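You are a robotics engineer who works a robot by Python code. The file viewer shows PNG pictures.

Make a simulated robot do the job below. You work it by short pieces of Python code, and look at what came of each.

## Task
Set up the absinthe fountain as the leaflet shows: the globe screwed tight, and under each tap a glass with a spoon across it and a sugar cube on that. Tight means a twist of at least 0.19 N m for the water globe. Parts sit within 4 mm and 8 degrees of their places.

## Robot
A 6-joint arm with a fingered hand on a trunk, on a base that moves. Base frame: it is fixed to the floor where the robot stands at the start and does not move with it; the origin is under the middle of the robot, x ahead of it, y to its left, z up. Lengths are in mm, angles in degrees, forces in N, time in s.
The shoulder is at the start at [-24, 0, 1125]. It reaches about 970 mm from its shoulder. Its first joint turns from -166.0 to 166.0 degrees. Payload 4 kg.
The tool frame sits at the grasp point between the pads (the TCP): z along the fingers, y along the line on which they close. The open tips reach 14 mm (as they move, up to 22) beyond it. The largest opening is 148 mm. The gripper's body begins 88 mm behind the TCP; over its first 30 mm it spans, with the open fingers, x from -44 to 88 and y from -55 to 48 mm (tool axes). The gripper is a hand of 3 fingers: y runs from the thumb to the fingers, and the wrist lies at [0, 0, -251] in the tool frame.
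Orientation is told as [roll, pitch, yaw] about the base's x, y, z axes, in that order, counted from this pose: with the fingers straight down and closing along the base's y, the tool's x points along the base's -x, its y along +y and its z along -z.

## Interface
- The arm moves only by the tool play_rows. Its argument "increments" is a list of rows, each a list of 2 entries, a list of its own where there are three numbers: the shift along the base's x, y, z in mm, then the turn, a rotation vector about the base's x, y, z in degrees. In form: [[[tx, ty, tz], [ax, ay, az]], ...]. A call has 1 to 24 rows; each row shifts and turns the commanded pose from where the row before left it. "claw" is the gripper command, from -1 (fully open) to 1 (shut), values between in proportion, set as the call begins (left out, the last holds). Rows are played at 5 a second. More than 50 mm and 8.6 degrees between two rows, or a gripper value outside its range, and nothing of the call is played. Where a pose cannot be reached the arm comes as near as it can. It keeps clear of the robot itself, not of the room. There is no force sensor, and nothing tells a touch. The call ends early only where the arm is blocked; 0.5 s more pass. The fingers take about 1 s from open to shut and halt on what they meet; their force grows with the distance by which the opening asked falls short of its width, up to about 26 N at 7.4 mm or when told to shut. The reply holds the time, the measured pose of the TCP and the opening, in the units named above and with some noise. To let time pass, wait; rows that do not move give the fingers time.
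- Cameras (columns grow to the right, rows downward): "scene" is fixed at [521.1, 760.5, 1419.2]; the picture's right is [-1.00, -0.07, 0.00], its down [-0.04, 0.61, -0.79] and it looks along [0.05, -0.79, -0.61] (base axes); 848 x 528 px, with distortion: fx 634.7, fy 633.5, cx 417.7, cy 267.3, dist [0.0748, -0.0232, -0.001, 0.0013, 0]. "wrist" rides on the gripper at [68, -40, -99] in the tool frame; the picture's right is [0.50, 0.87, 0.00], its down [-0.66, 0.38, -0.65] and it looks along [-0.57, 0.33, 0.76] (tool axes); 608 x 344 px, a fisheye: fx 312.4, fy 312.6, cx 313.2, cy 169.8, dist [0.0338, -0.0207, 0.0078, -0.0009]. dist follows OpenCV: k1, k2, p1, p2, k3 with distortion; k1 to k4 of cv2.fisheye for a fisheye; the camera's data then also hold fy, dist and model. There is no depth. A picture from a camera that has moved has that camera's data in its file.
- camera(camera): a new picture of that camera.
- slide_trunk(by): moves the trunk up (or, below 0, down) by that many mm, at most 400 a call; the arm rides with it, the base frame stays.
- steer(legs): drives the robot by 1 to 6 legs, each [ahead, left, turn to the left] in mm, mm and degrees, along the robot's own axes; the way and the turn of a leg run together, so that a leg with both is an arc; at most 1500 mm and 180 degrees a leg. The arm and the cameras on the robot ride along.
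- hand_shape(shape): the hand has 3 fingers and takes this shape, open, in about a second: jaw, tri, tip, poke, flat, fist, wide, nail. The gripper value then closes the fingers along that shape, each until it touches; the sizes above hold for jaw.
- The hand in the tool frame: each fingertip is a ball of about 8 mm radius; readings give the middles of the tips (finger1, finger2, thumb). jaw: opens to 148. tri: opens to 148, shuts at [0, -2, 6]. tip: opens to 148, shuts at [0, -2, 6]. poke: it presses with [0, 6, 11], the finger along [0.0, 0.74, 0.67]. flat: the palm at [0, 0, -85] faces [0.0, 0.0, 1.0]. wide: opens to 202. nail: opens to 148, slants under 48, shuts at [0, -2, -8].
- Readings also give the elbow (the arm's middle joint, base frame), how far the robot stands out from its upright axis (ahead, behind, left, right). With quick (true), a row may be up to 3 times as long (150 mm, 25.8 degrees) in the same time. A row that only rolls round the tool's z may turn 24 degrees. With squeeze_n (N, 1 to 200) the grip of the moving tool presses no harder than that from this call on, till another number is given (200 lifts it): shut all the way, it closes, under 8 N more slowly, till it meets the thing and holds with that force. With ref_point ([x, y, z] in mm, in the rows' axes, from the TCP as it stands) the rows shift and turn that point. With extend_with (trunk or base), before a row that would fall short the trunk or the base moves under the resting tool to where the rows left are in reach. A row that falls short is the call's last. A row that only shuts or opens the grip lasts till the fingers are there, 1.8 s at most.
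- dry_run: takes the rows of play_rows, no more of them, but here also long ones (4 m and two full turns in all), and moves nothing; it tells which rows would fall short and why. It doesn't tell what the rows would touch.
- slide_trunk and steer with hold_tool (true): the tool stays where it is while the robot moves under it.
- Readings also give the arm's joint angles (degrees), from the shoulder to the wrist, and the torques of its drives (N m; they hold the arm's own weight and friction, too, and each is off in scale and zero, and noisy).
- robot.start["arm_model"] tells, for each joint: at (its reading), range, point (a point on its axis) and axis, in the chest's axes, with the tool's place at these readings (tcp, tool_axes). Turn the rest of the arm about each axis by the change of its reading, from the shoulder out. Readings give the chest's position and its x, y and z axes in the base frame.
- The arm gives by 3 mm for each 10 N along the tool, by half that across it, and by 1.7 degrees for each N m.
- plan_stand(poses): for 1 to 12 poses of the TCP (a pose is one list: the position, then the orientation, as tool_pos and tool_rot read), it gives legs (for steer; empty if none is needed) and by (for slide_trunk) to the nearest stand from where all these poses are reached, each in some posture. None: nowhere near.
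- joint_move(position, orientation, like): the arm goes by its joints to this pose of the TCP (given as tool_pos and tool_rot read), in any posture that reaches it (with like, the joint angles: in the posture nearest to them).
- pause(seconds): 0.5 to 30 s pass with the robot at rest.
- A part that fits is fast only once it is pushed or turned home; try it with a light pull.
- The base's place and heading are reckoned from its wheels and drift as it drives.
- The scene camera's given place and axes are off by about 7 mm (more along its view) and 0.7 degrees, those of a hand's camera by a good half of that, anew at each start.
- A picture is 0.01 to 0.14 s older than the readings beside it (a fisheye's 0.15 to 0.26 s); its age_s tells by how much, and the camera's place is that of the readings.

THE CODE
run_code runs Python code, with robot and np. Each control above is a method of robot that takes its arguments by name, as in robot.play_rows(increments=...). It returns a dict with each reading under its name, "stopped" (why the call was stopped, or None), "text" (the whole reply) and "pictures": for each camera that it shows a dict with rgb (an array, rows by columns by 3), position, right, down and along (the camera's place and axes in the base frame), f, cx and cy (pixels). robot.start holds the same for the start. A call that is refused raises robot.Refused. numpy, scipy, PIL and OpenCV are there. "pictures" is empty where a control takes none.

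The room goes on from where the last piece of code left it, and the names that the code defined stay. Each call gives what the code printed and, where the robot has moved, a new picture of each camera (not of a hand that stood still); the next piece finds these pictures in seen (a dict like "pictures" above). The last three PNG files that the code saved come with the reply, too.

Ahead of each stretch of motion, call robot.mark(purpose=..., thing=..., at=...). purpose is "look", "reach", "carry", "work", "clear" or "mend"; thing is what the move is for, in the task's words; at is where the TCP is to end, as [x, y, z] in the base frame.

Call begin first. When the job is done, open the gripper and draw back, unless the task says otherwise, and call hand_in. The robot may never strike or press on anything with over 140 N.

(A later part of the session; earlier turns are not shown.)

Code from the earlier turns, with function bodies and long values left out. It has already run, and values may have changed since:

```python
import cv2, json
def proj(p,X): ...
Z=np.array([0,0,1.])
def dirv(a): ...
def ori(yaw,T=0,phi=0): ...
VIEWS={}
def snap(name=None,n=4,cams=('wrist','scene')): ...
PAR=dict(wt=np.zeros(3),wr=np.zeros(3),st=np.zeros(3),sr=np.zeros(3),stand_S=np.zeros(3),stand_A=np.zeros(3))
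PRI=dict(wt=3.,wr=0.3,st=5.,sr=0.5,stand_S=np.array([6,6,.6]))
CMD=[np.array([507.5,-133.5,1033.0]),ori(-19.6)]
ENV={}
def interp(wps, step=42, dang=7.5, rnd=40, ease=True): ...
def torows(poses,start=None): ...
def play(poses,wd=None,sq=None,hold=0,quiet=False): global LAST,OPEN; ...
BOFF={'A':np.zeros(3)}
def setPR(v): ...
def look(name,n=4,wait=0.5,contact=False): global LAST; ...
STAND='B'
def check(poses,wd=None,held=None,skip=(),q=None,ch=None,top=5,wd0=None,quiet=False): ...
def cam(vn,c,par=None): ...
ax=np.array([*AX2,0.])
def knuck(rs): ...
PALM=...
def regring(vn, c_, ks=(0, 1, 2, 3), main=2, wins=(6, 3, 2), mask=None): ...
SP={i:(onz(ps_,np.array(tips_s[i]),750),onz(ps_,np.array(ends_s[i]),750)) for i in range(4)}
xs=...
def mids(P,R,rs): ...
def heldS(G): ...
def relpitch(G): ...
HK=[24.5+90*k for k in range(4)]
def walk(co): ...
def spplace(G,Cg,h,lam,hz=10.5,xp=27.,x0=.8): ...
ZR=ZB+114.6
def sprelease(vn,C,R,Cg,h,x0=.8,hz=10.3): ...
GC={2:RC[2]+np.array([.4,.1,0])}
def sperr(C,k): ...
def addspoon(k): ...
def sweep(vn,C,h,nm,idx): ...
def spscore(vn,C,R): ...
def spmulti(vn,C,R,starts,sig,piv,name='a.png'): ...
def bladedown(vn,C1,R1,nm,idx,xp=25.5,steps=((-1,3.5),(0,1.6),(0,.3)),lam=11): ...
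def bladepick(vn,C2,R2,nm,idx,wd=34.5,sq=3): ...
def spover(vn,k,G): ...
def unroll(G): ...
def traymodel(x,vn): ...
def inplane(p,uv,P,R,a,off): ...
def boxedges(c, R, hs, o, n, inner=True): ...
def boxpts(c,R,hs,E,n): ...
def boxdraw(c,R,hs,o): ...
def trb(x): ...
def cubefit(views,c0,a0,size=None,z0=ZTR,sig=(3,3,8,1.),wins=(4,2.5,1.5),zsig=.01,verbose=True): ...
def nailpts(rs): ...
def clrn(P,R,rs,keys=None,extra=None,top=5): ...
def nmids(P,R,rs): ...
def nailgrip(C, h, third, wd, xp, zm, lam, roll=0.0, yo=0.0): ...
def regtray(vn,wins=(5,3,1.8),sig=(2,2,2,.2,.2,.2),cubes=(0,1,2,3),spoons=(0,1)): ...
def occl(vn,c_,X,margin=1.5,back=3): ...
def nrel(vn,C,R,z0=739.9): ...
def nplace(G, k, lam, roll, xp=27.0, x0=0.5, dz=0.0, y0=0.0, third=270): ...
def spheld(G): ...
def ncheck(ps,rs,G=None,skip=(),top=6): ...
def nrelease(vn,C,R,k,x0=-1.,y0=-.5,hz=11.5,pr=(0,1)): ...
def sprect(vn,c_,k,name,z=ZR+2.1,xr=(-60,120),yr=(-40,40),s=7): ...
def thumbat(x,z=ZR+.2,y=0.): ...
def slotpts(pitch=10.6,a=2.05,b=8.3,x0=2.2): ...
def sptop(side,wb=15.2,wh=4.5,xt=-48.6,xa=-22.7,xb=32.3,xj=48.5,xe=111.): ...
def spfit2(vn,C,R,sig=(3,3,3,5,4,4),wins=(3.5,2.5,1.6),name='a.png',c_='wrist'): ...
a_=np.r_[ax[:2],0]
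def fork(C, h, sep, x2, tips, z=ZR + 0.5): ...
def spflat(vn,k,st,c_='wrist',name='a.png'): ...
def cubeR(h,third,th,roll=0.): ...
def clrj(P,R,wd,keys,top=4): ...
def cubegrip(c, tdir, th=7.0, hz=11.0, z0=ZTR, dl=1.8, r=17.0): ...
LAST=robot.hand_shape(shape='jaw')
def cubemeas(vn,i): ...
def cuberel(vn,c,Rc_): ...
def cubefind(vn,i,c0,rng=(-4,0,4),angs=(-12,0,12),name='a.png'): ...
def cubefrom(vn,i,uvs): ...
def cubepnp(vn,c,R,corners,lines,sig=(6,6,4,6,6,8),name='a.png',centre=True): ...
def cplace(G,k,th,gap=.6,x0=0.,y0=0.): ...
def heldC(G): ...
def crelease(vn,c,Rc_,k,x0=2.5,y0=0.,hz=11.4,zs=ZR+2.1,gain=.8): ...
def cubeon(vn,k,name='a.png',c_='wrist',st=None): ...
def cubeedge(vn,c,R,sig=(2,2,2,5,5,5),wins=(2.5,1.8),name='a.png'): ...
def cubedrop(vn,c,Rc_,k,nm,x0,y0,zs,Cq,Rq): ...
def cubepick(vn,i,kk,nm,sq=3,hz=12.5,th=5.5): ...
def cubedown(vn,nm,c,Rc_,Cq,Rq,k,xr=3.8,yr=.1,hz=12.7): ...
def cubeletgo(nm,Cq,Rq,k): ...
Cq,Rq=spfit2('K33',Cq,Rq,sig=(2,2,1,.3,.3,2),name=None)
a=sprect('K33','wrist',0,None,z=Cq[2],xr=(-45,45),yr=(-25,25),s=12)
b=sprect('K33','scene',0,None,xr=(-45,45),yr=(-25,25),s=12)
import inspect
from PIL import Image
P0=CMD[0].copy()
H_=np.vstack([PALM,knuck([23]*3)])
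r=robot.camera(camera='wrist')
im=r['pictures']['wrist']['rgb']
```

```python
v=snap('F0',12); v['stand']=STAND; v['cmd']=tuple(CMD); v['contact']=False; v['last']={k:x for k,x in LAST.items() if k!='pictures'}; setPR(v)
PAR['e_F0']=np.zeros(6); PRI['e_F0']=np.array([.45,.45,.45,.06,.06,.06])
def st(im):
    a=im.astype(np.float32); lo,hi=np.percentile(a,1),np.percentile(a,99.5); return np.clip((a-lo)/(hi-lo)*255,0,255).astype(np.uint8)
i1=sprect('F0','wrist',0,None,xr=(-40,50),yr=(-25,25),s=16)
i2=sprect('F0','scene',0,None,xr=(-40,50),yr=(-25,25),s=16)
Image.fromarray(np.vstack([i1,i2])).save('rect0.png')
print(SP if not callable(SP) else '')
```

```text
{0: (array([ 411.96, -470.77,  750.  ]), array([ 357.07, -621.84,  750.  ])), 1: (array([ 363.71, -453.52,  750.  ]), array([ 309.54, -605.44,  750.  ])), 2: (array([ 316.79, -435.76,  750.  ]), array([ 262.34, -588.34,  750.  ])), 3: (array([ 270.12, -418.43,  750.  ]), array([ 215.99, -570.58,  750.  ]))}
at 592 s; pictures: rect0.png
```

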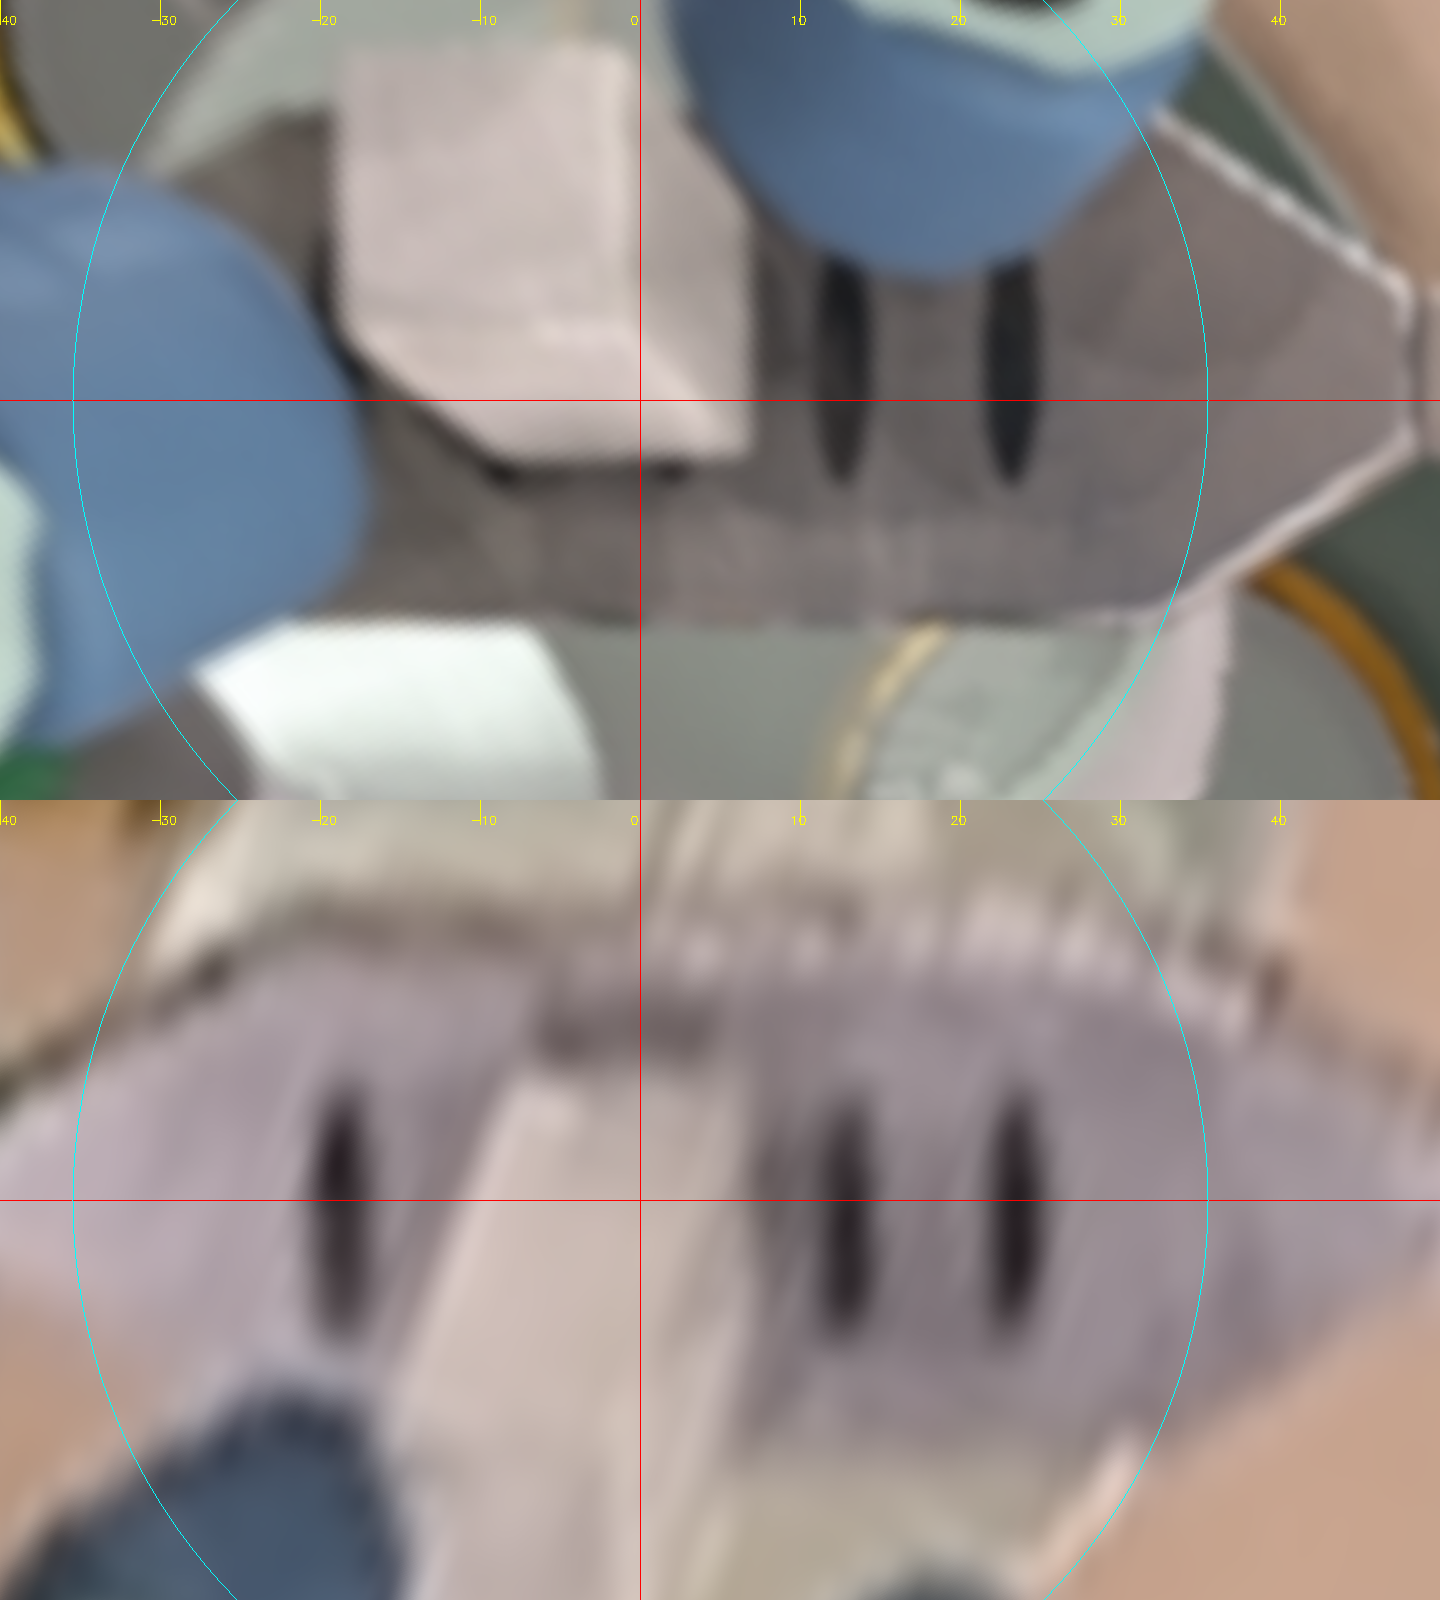

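```python
from scipy.ndimage import map_coordinates, gaussian_filter1d
def samp(vn,c_,k,xs,ys,z=ZR+2.1):
    p=cam(vn,c_); Xg,Yg=np.meshgrid(xs,ys)
    Pw=GC[k]*[1,1,0]+Z*z+Xg.reshape(-1,1)*dirv(HK[k])+Yg.reshape(-1,1)*dirv(HK[k]+90)
    uv=proj(p,Pw); g=VIEWS[vn][c_]['f32'].mean(2)
    return map_coordinates(g,[uv[:,1],uv[:,0]],order=3).reshape(Xg.shape)
import matplotlib
matplotlib.use('Agg')
import matplotlib.pyplot as plt
fig,ax=plt.subplots(4,1,figsize=(15,14))
xs=np.arange(-25,30,.05)
for y in (-2,0,2,5): ax[0].plot(xs,samp('F0','wrist',0,xs,[y])[0],label='y=%g'%y)
ys=np.arange(-18,24,.05)
for x in (-5,-3,2.2,5,12.7,23.2,18,46): ax[1].plot(ys,samp('F0','wrist',0,[x],ys)[:,0],label='x=%g'%x)
for y in (-3,0,3,6): ax[2].plot(xs,samp('F0','scene',0,xs,[y])[0],label='y=%g'%y)
for x in (-18.7,-3,0,3,12.7,23.4): ax[3].plot(ys,samp('F0','scene',0,[x],ys)[:,0],label='x=%g'%x)
for a in ax:
    a.legend(); a.minorticks_on(); a.grid(which='both',alpha=.4); a.xaxis.set_minor_locator(matplotlib.ticker.MultipleLocator(1))
plt.tight_layout(); plt.savefig('prof.png',dpi=110)
```

```text
Traceback (most recent call last):
  File "code430", line 7, in <module>
    import matplotlib
ModuleNotFoundError: No module named 'matplotlib'
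at 592 s; pictures: none, as the robot has not moved
```

```python
def plotp(xs,curves,W=1600,H=380):
    im=np.full((H,W,3),255,np.uint8); fx=lambda x:(x-xs[0])/(xs[-1]-xs[0])*(W-1)
    for x in range(int(np.ceil(xs[0])),int(xs[-1])+1):
        cv2.line(im,(int(fx(x)),0),(int(fx(x)),H),(200,200,200) if x%5 else (120,120,120),1)
        cv2.putText(im,str(x),(int(fx(x))-8,H-4),0,.38,(0,0,0),1)
    cols=[(255,0,0),(0,160,0),(0,0,255),(200,0,200),(0,170,170),(170,120,0),(0,0,0),(255,140,140)]
    for i,(lab,c) in enumerate(curves):
        pts=np.c_[fx(xs),H-15-c/255*(H-20)].astype(np.int32); cv2.polylines(im,[pts],False,cols[i%8],1,cv2.LINE_AA)
        cv2.putText(im,lab,(10+90*i,14),0,.5,cols[i%8],1)
    return im
xs=np.arange(-25,30,.05); ys=np.arange(-18,24,.05)
a0=plotp(xs,[('y=%g'%y,samp('F0','wrist',0,xs,[y])[0]) for y in (-2,0,2,5)])
a1=plotp(ys,[('x=%g'%x,samp('F0','wrist',0,[x],ys)[:,0]) for x in (-5,-3,2.2,5,12.7,23.2,18,46)])
a2=plotp(xs,[('y=%g'%y,samp('F0','scene',0,xs,[y])[0]) for y in (-3,0,3,6)])
a3=plotp(ys,[('x=%g'%x,samp('F0','scene',0,[x],ys)[:,0]) for x in (-18.7,-3,0,3,12.7,23.4)])
Image.fromarray(np.vstack([a0,a1,a2,a3])).save('prof.png')
print(cam('F0','wrist')['position']-GC[0]*[1,1,0]-Z*(ZR+2.1))
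```

```text
[ 86.86 -29.09 132.57]
at 592 s; pictures: prof.png
```

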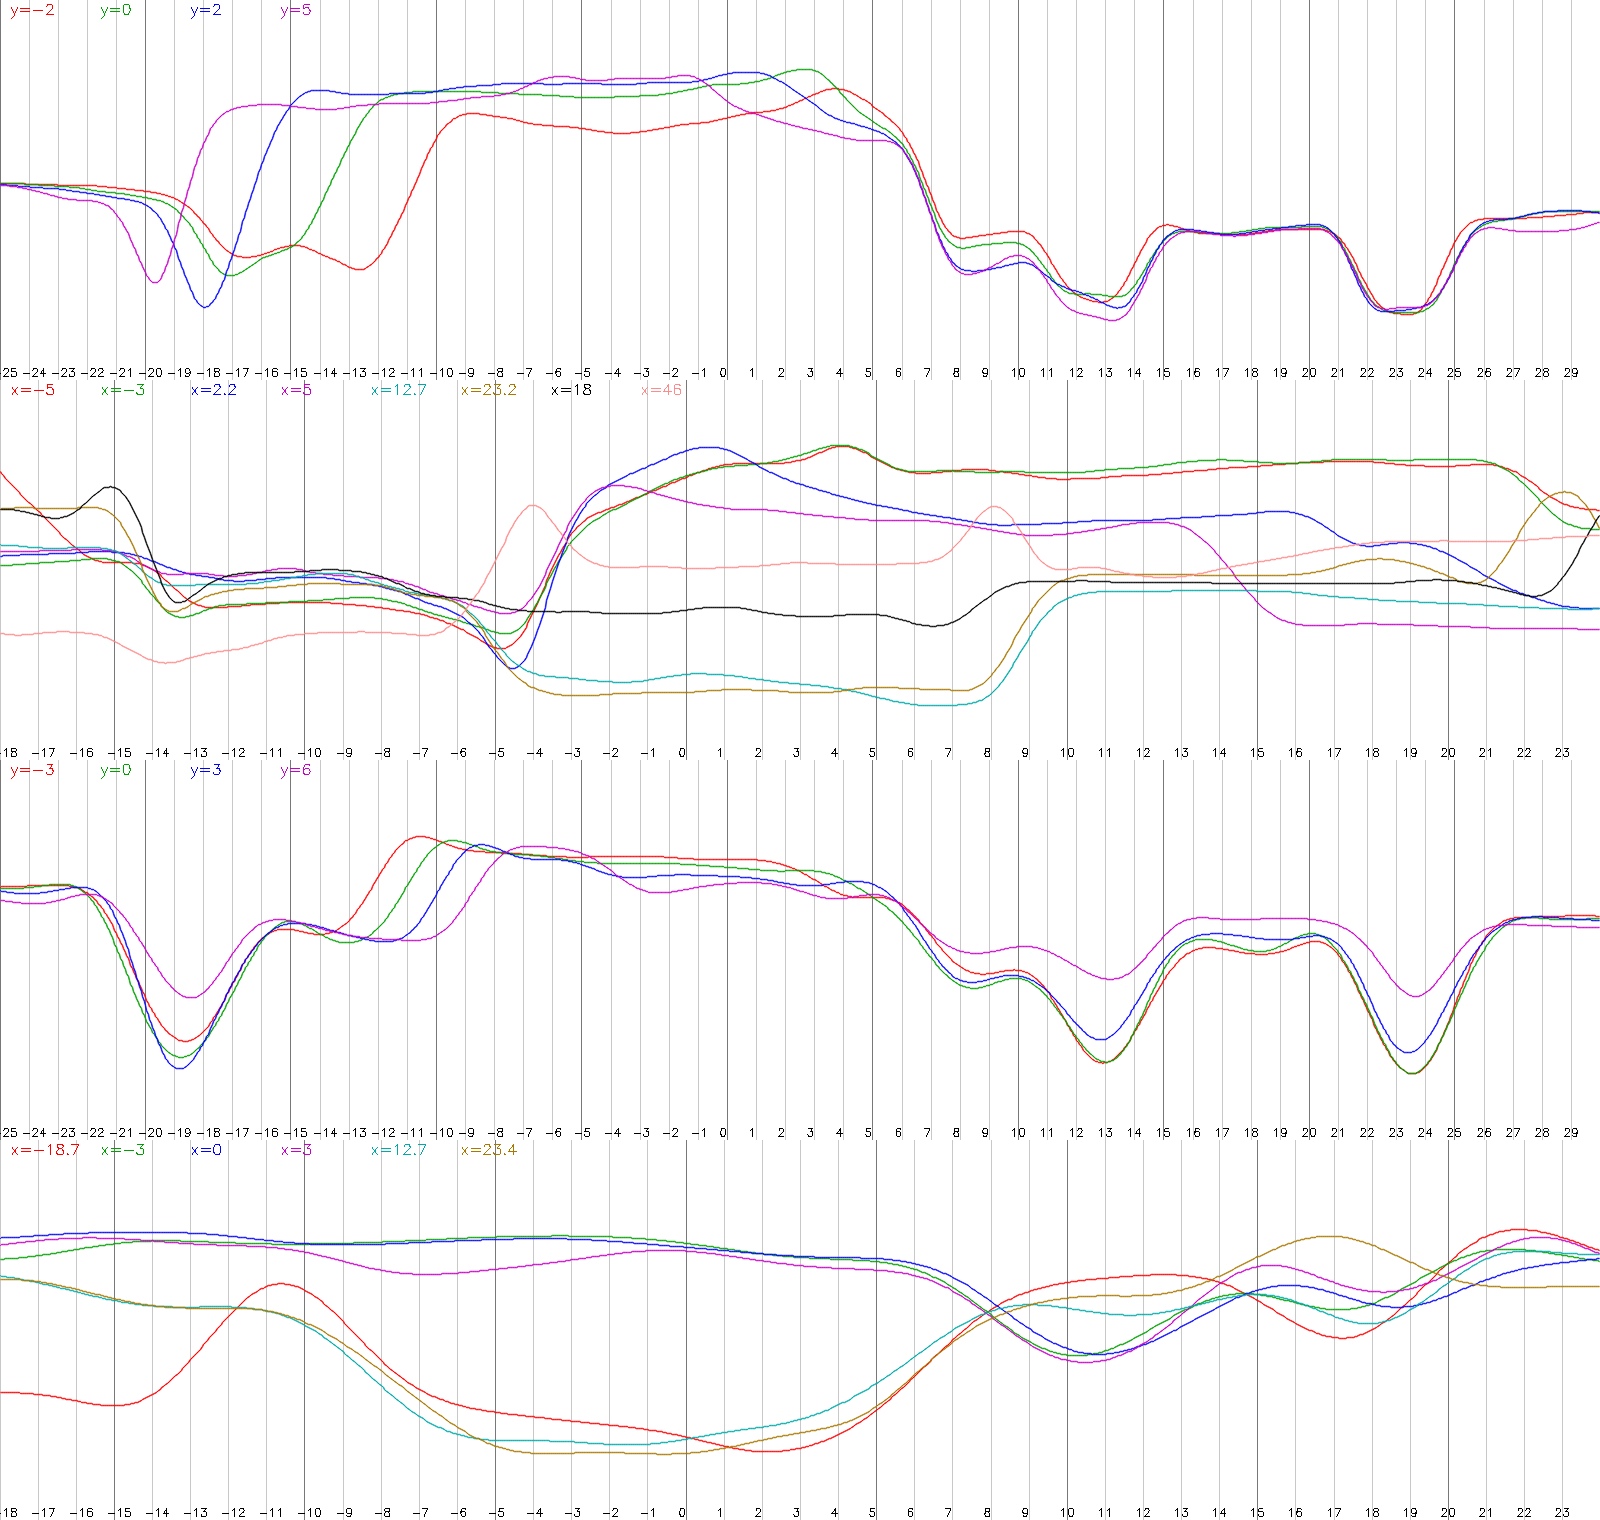

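```python
H_=np.vstack([PALM,knuck([23]*3)])
w1=[(a_+dirv(24.5)*170+Z*920,ori(116,3,24.5)),(a_+dirv(18)*200+Z*975,ori(116,0,0))]
p1=interp(w1); qs,_,_=check(p1,wd=26,wd0=26,held=H_,top=6)
print(robot.dry_run(increments=torows(p1))['text'][:400])
sv=[CMD[0].copy(),CMD[1].copy()]
CMD[:]=p1[-1]
for w2 in ([(a_+dirv(-10)*215+Z*1020,ori(116,0,0)),(a_+dirv(-50)*250+Z*1040,ori(116,0,0))],
           [(a_+dirv(-10)*215+Z*1020,ori(112,0,0)),(a_+dirv(-55)*260+Z*1040,ori(105,0,0))]):
    p2=interp(w2); check(p2,wd=148,wd0=26,held=H_,q=qs[-1],top=6)
CMD[:]=sv
```

```text
n 5 ikerr 0.3 qend [-15.  44.   0.  61.  -2.  67. 150.] maxdq [1. 2. 0. 6. 2. 4. 1.] min|J6| 59.0
  clear [('t0', (13.7, 0, 398)), ('su0', (16.0, 0, 23)), ('sh0', (23.3, 0, 35)), ('sb0', (23.6, 0, 35)), ('g0', (27.4, 0, 35)), ('globe', (35.2, 0, 42))]
every row is in reach
fingertips at the last pose, as now bent (base frame): [[709.0, -99.0, 971.0], [693.0, -67.0, 971.0], [729.0, -70.0, 971.0]]
n 8 ikerr 0.0 qend [  7.  53.   0.  33.   1.  86. 127.] maxdq [3. 2. 0. 7. 0. 5. 3.] min|J6| 67.0
  clear [('t0', (71.3, 0, 430)), ('globe', (72.1, 4, 23)), ('leaflet', (77.2, 2, 35)), ('t3', (79.6, 5, 23)), ('lid', (86.9, 3, 503)), ('sh0', (97.3, 0, 23))]
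n 9 ikerr 0.0 qend [  9.  53.   0.  33.   1.  86. 136.] maxdq [3. 2. 0. 7. 0. 5. 2.] min|J6| 67.0
  clear [('globe', (71.3, 5, 23)), ('t0', (71.5, 0, 430)), ('leaflet', (75.3, 2, 35)), ('t3', (81.5, 5, 23)), ('lid', (87.0, 3, 503)), ('sh0', (96.7, 0, 23))]
at 592 s; pictures: scene, wrist
```

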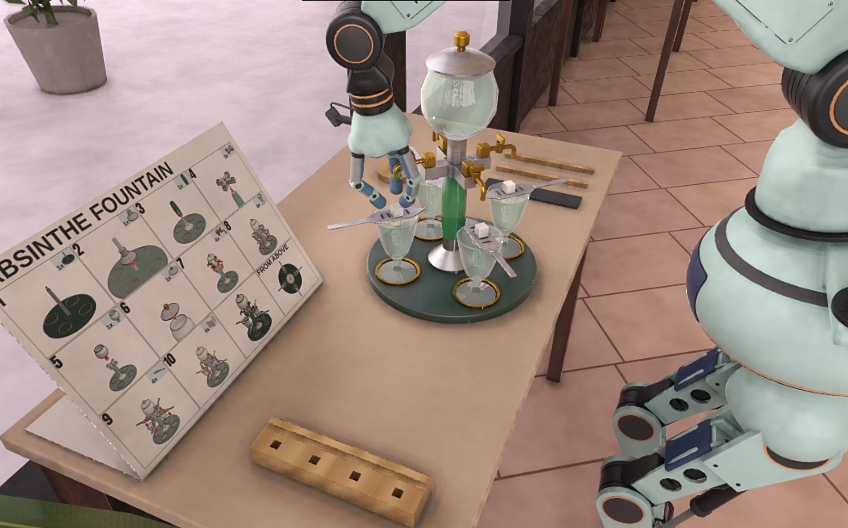

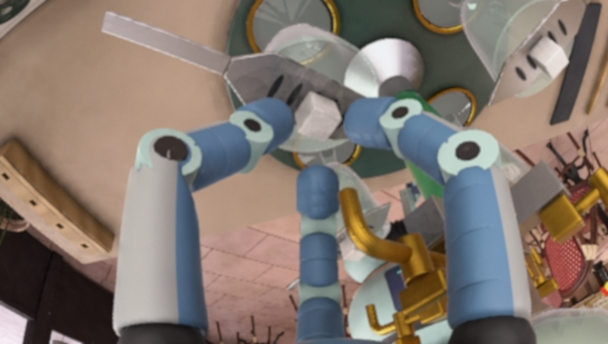

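```python
end=a_+dirv(-50)*250+Z*1030
robot.mark(purpose='clear',thing='absinthe fountain',at=[float(x) for x in end])
r=play(p1,quiet=True)
if not r['stopped']:
    p2=interp([(a_+dirv(-10)*215+Z*1012,ori(114,0,0)),(end,ori(110,0,0))])
    qs,e,res=check(p2,wd=148,wd0=26,held=H_,top=4)
    d=robot.dry_run(increments=torows(p2))['text']; print(d[:120])
    if 'every row is in reach' in d and min(v[0] for v in res.values())>40:
        play(p2,wd=148)
```

```text
n 8 ikerr 0.0 qend [  7.  53.   0.  35.   1.  85. 133.] maxdq [3. 2. 0. 7. 1. 4. 3.] min|J6| 68.0
  clear [('t0', (70.8, 0, 430)), ('leaflet', (74.4, 2, 35)), ('globe', (74.8, 4, 19)), ('t3', (76.6, 5, 23))]
every row is in reach
fingertips at the last pose, as now bent (base frame): [[676.0, -353.0, 1026.0], [665.0, -319.0, 1
t 595.0 pos [681.1, -333.4, 1033.5] err [ 2.81 -2.42  3.5 ] [0.04 0.76 0.  ] w 147.2 q [7.4, 54.4, 0.0, 31.9, 0.8, 86.9, 133.0] 
   tq [-0.48, -25.26, -0.3, -8.0, -0.04, -0.05, -0.04] tips [[71.4, 41.3, 6.3], [-70.5, 40.7, 6.0], [-0.4, -82.0, 5.5]]
at 595 s; pictures: scene, wrist
```

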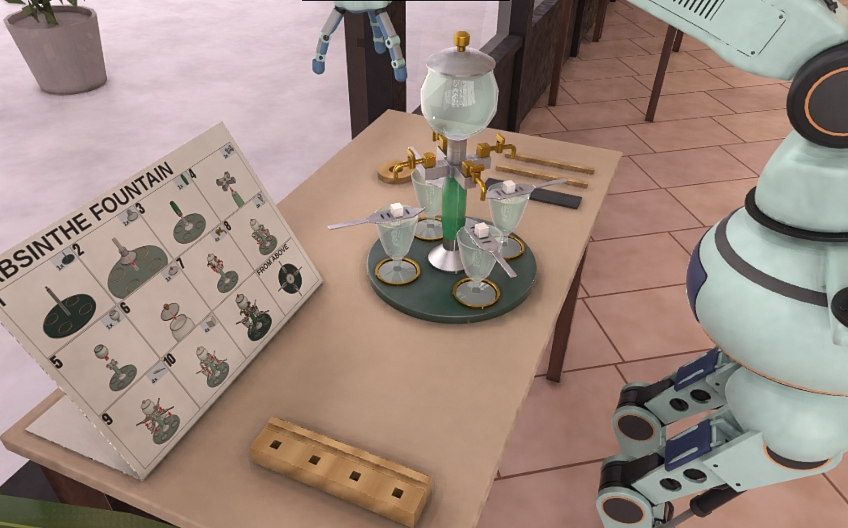

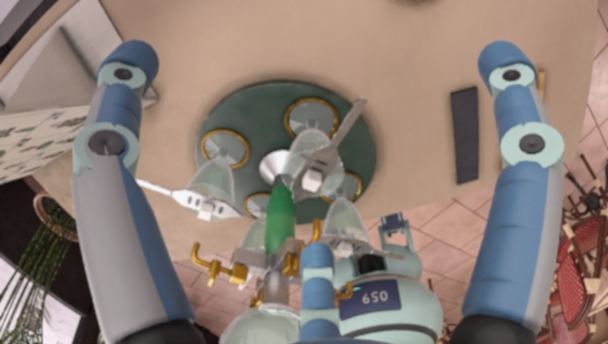

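```python
v=snap('F1',10); v['stand']=STAND; v['cmd']=tuple(CMD); v['contact']=False; v['last']={k:x for k,x in LAST.items() if k!='pictures'}; setPR(v)
PAR['e_F1']=np.zeros(6); PRI['e_F1']=np.array([.45,.45,.45,.06,.06,.06])
s=v['scene']['rgb']; Image.fromarray(s[20:330,315:600]).resize((1425,1550),Image.LANCZOS).save('fin_s.png')
w=v['wrist']['rgb']; Image.fromarray(w[70:344,130:420]).resize((1450,1370),Image.LANCZOS).save('fin_w.png')
ims=[sprect('F1','scene',k,None,xr=(-60,120),yr=(-40,40),s=5) for k in (0,1,2)]+[sprect('F1','wrist',3,None,xr=(-60,120),yr=(-40,40),s=5)]
Image.fromarray(np.vstack([np.hstack(ims[:2]),np.hstack(ims[2:])])).save('fin_r.png')
```

```text
at 595 s; pictures: fin_s.png, fin_w.png, fin_r.png
```

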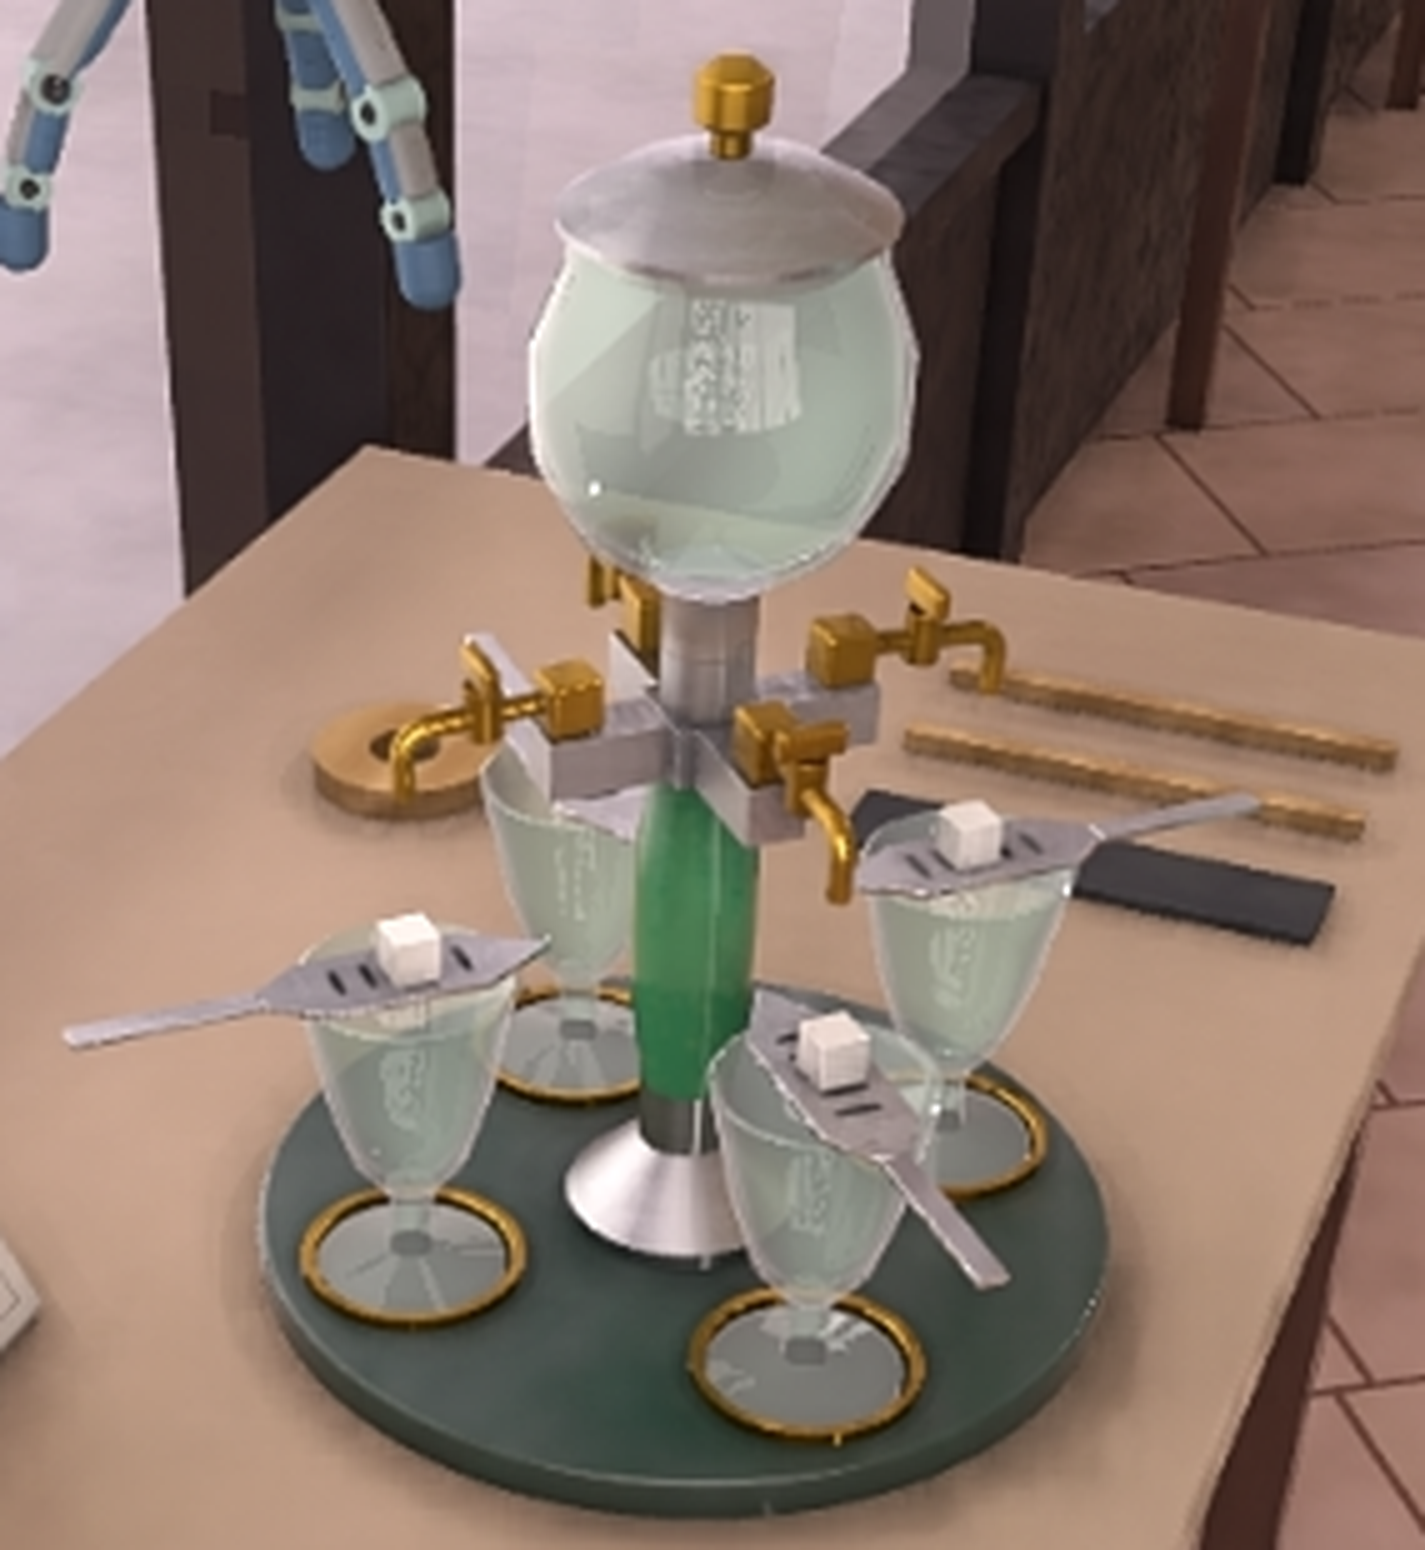

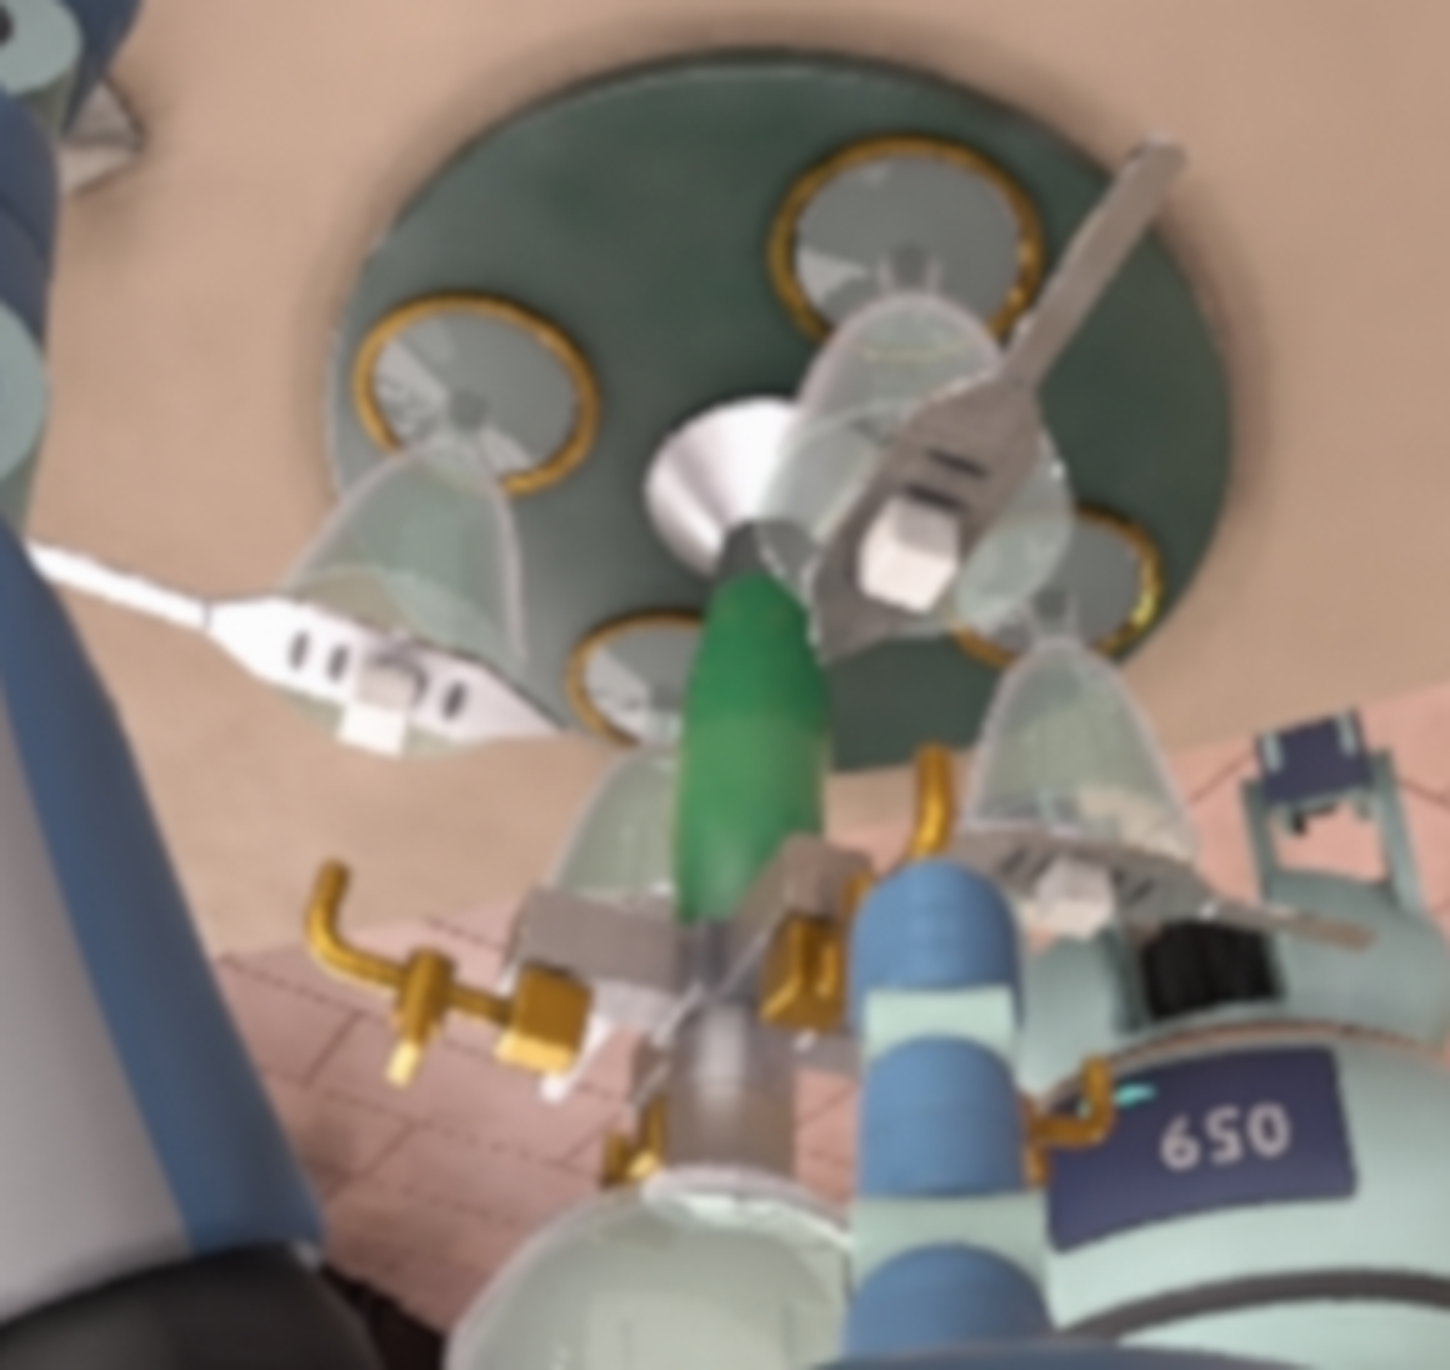

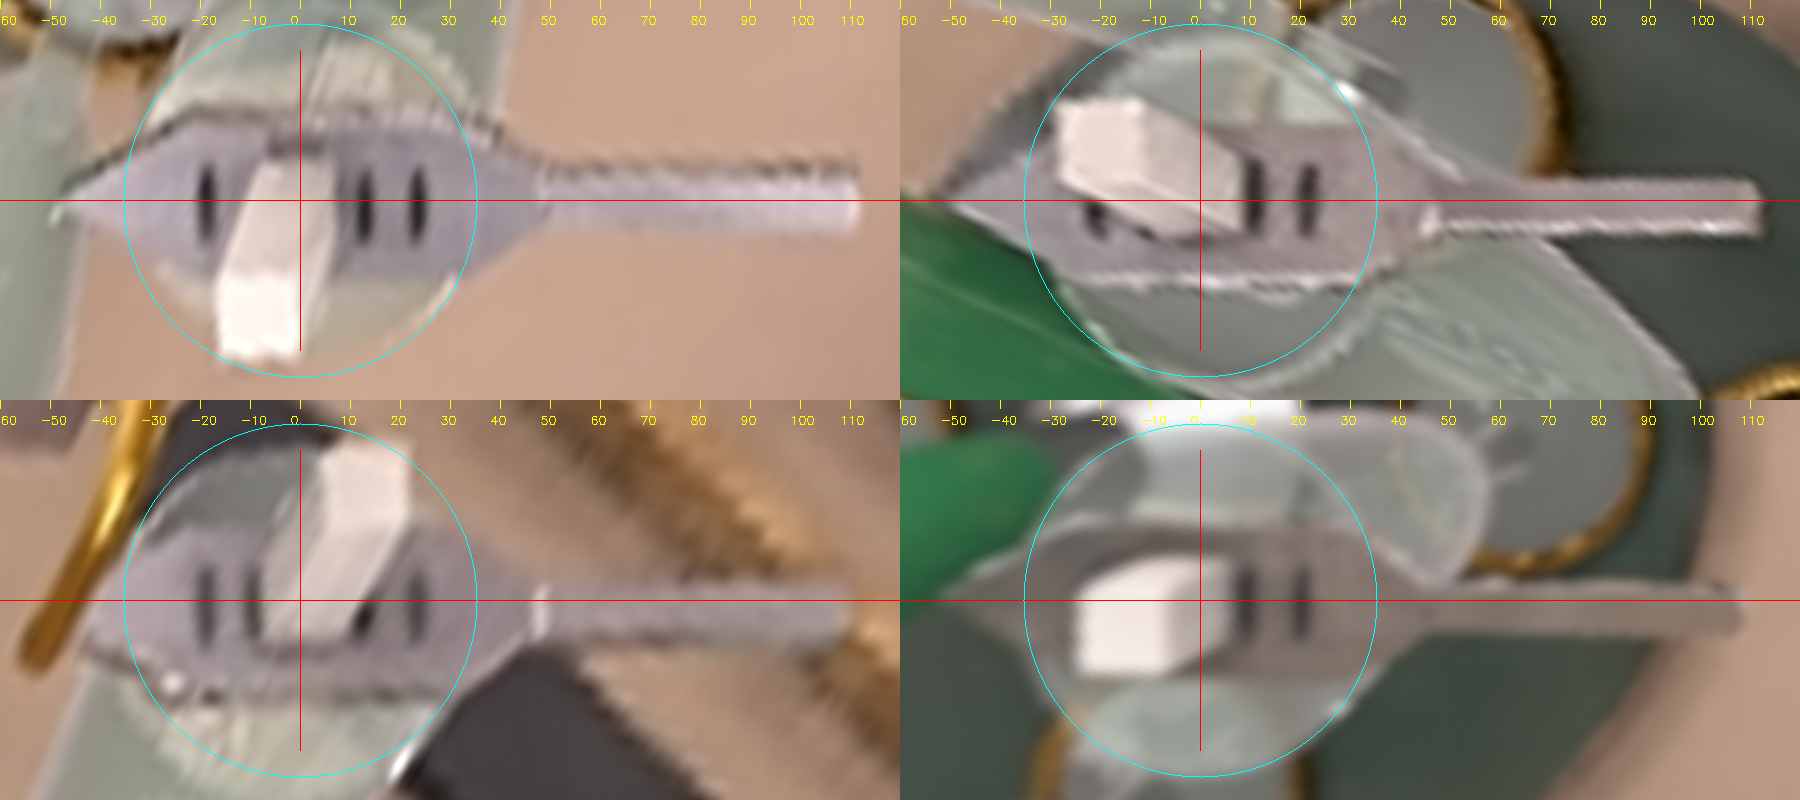

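Request:
hand_in()

```text
Handed in.
```

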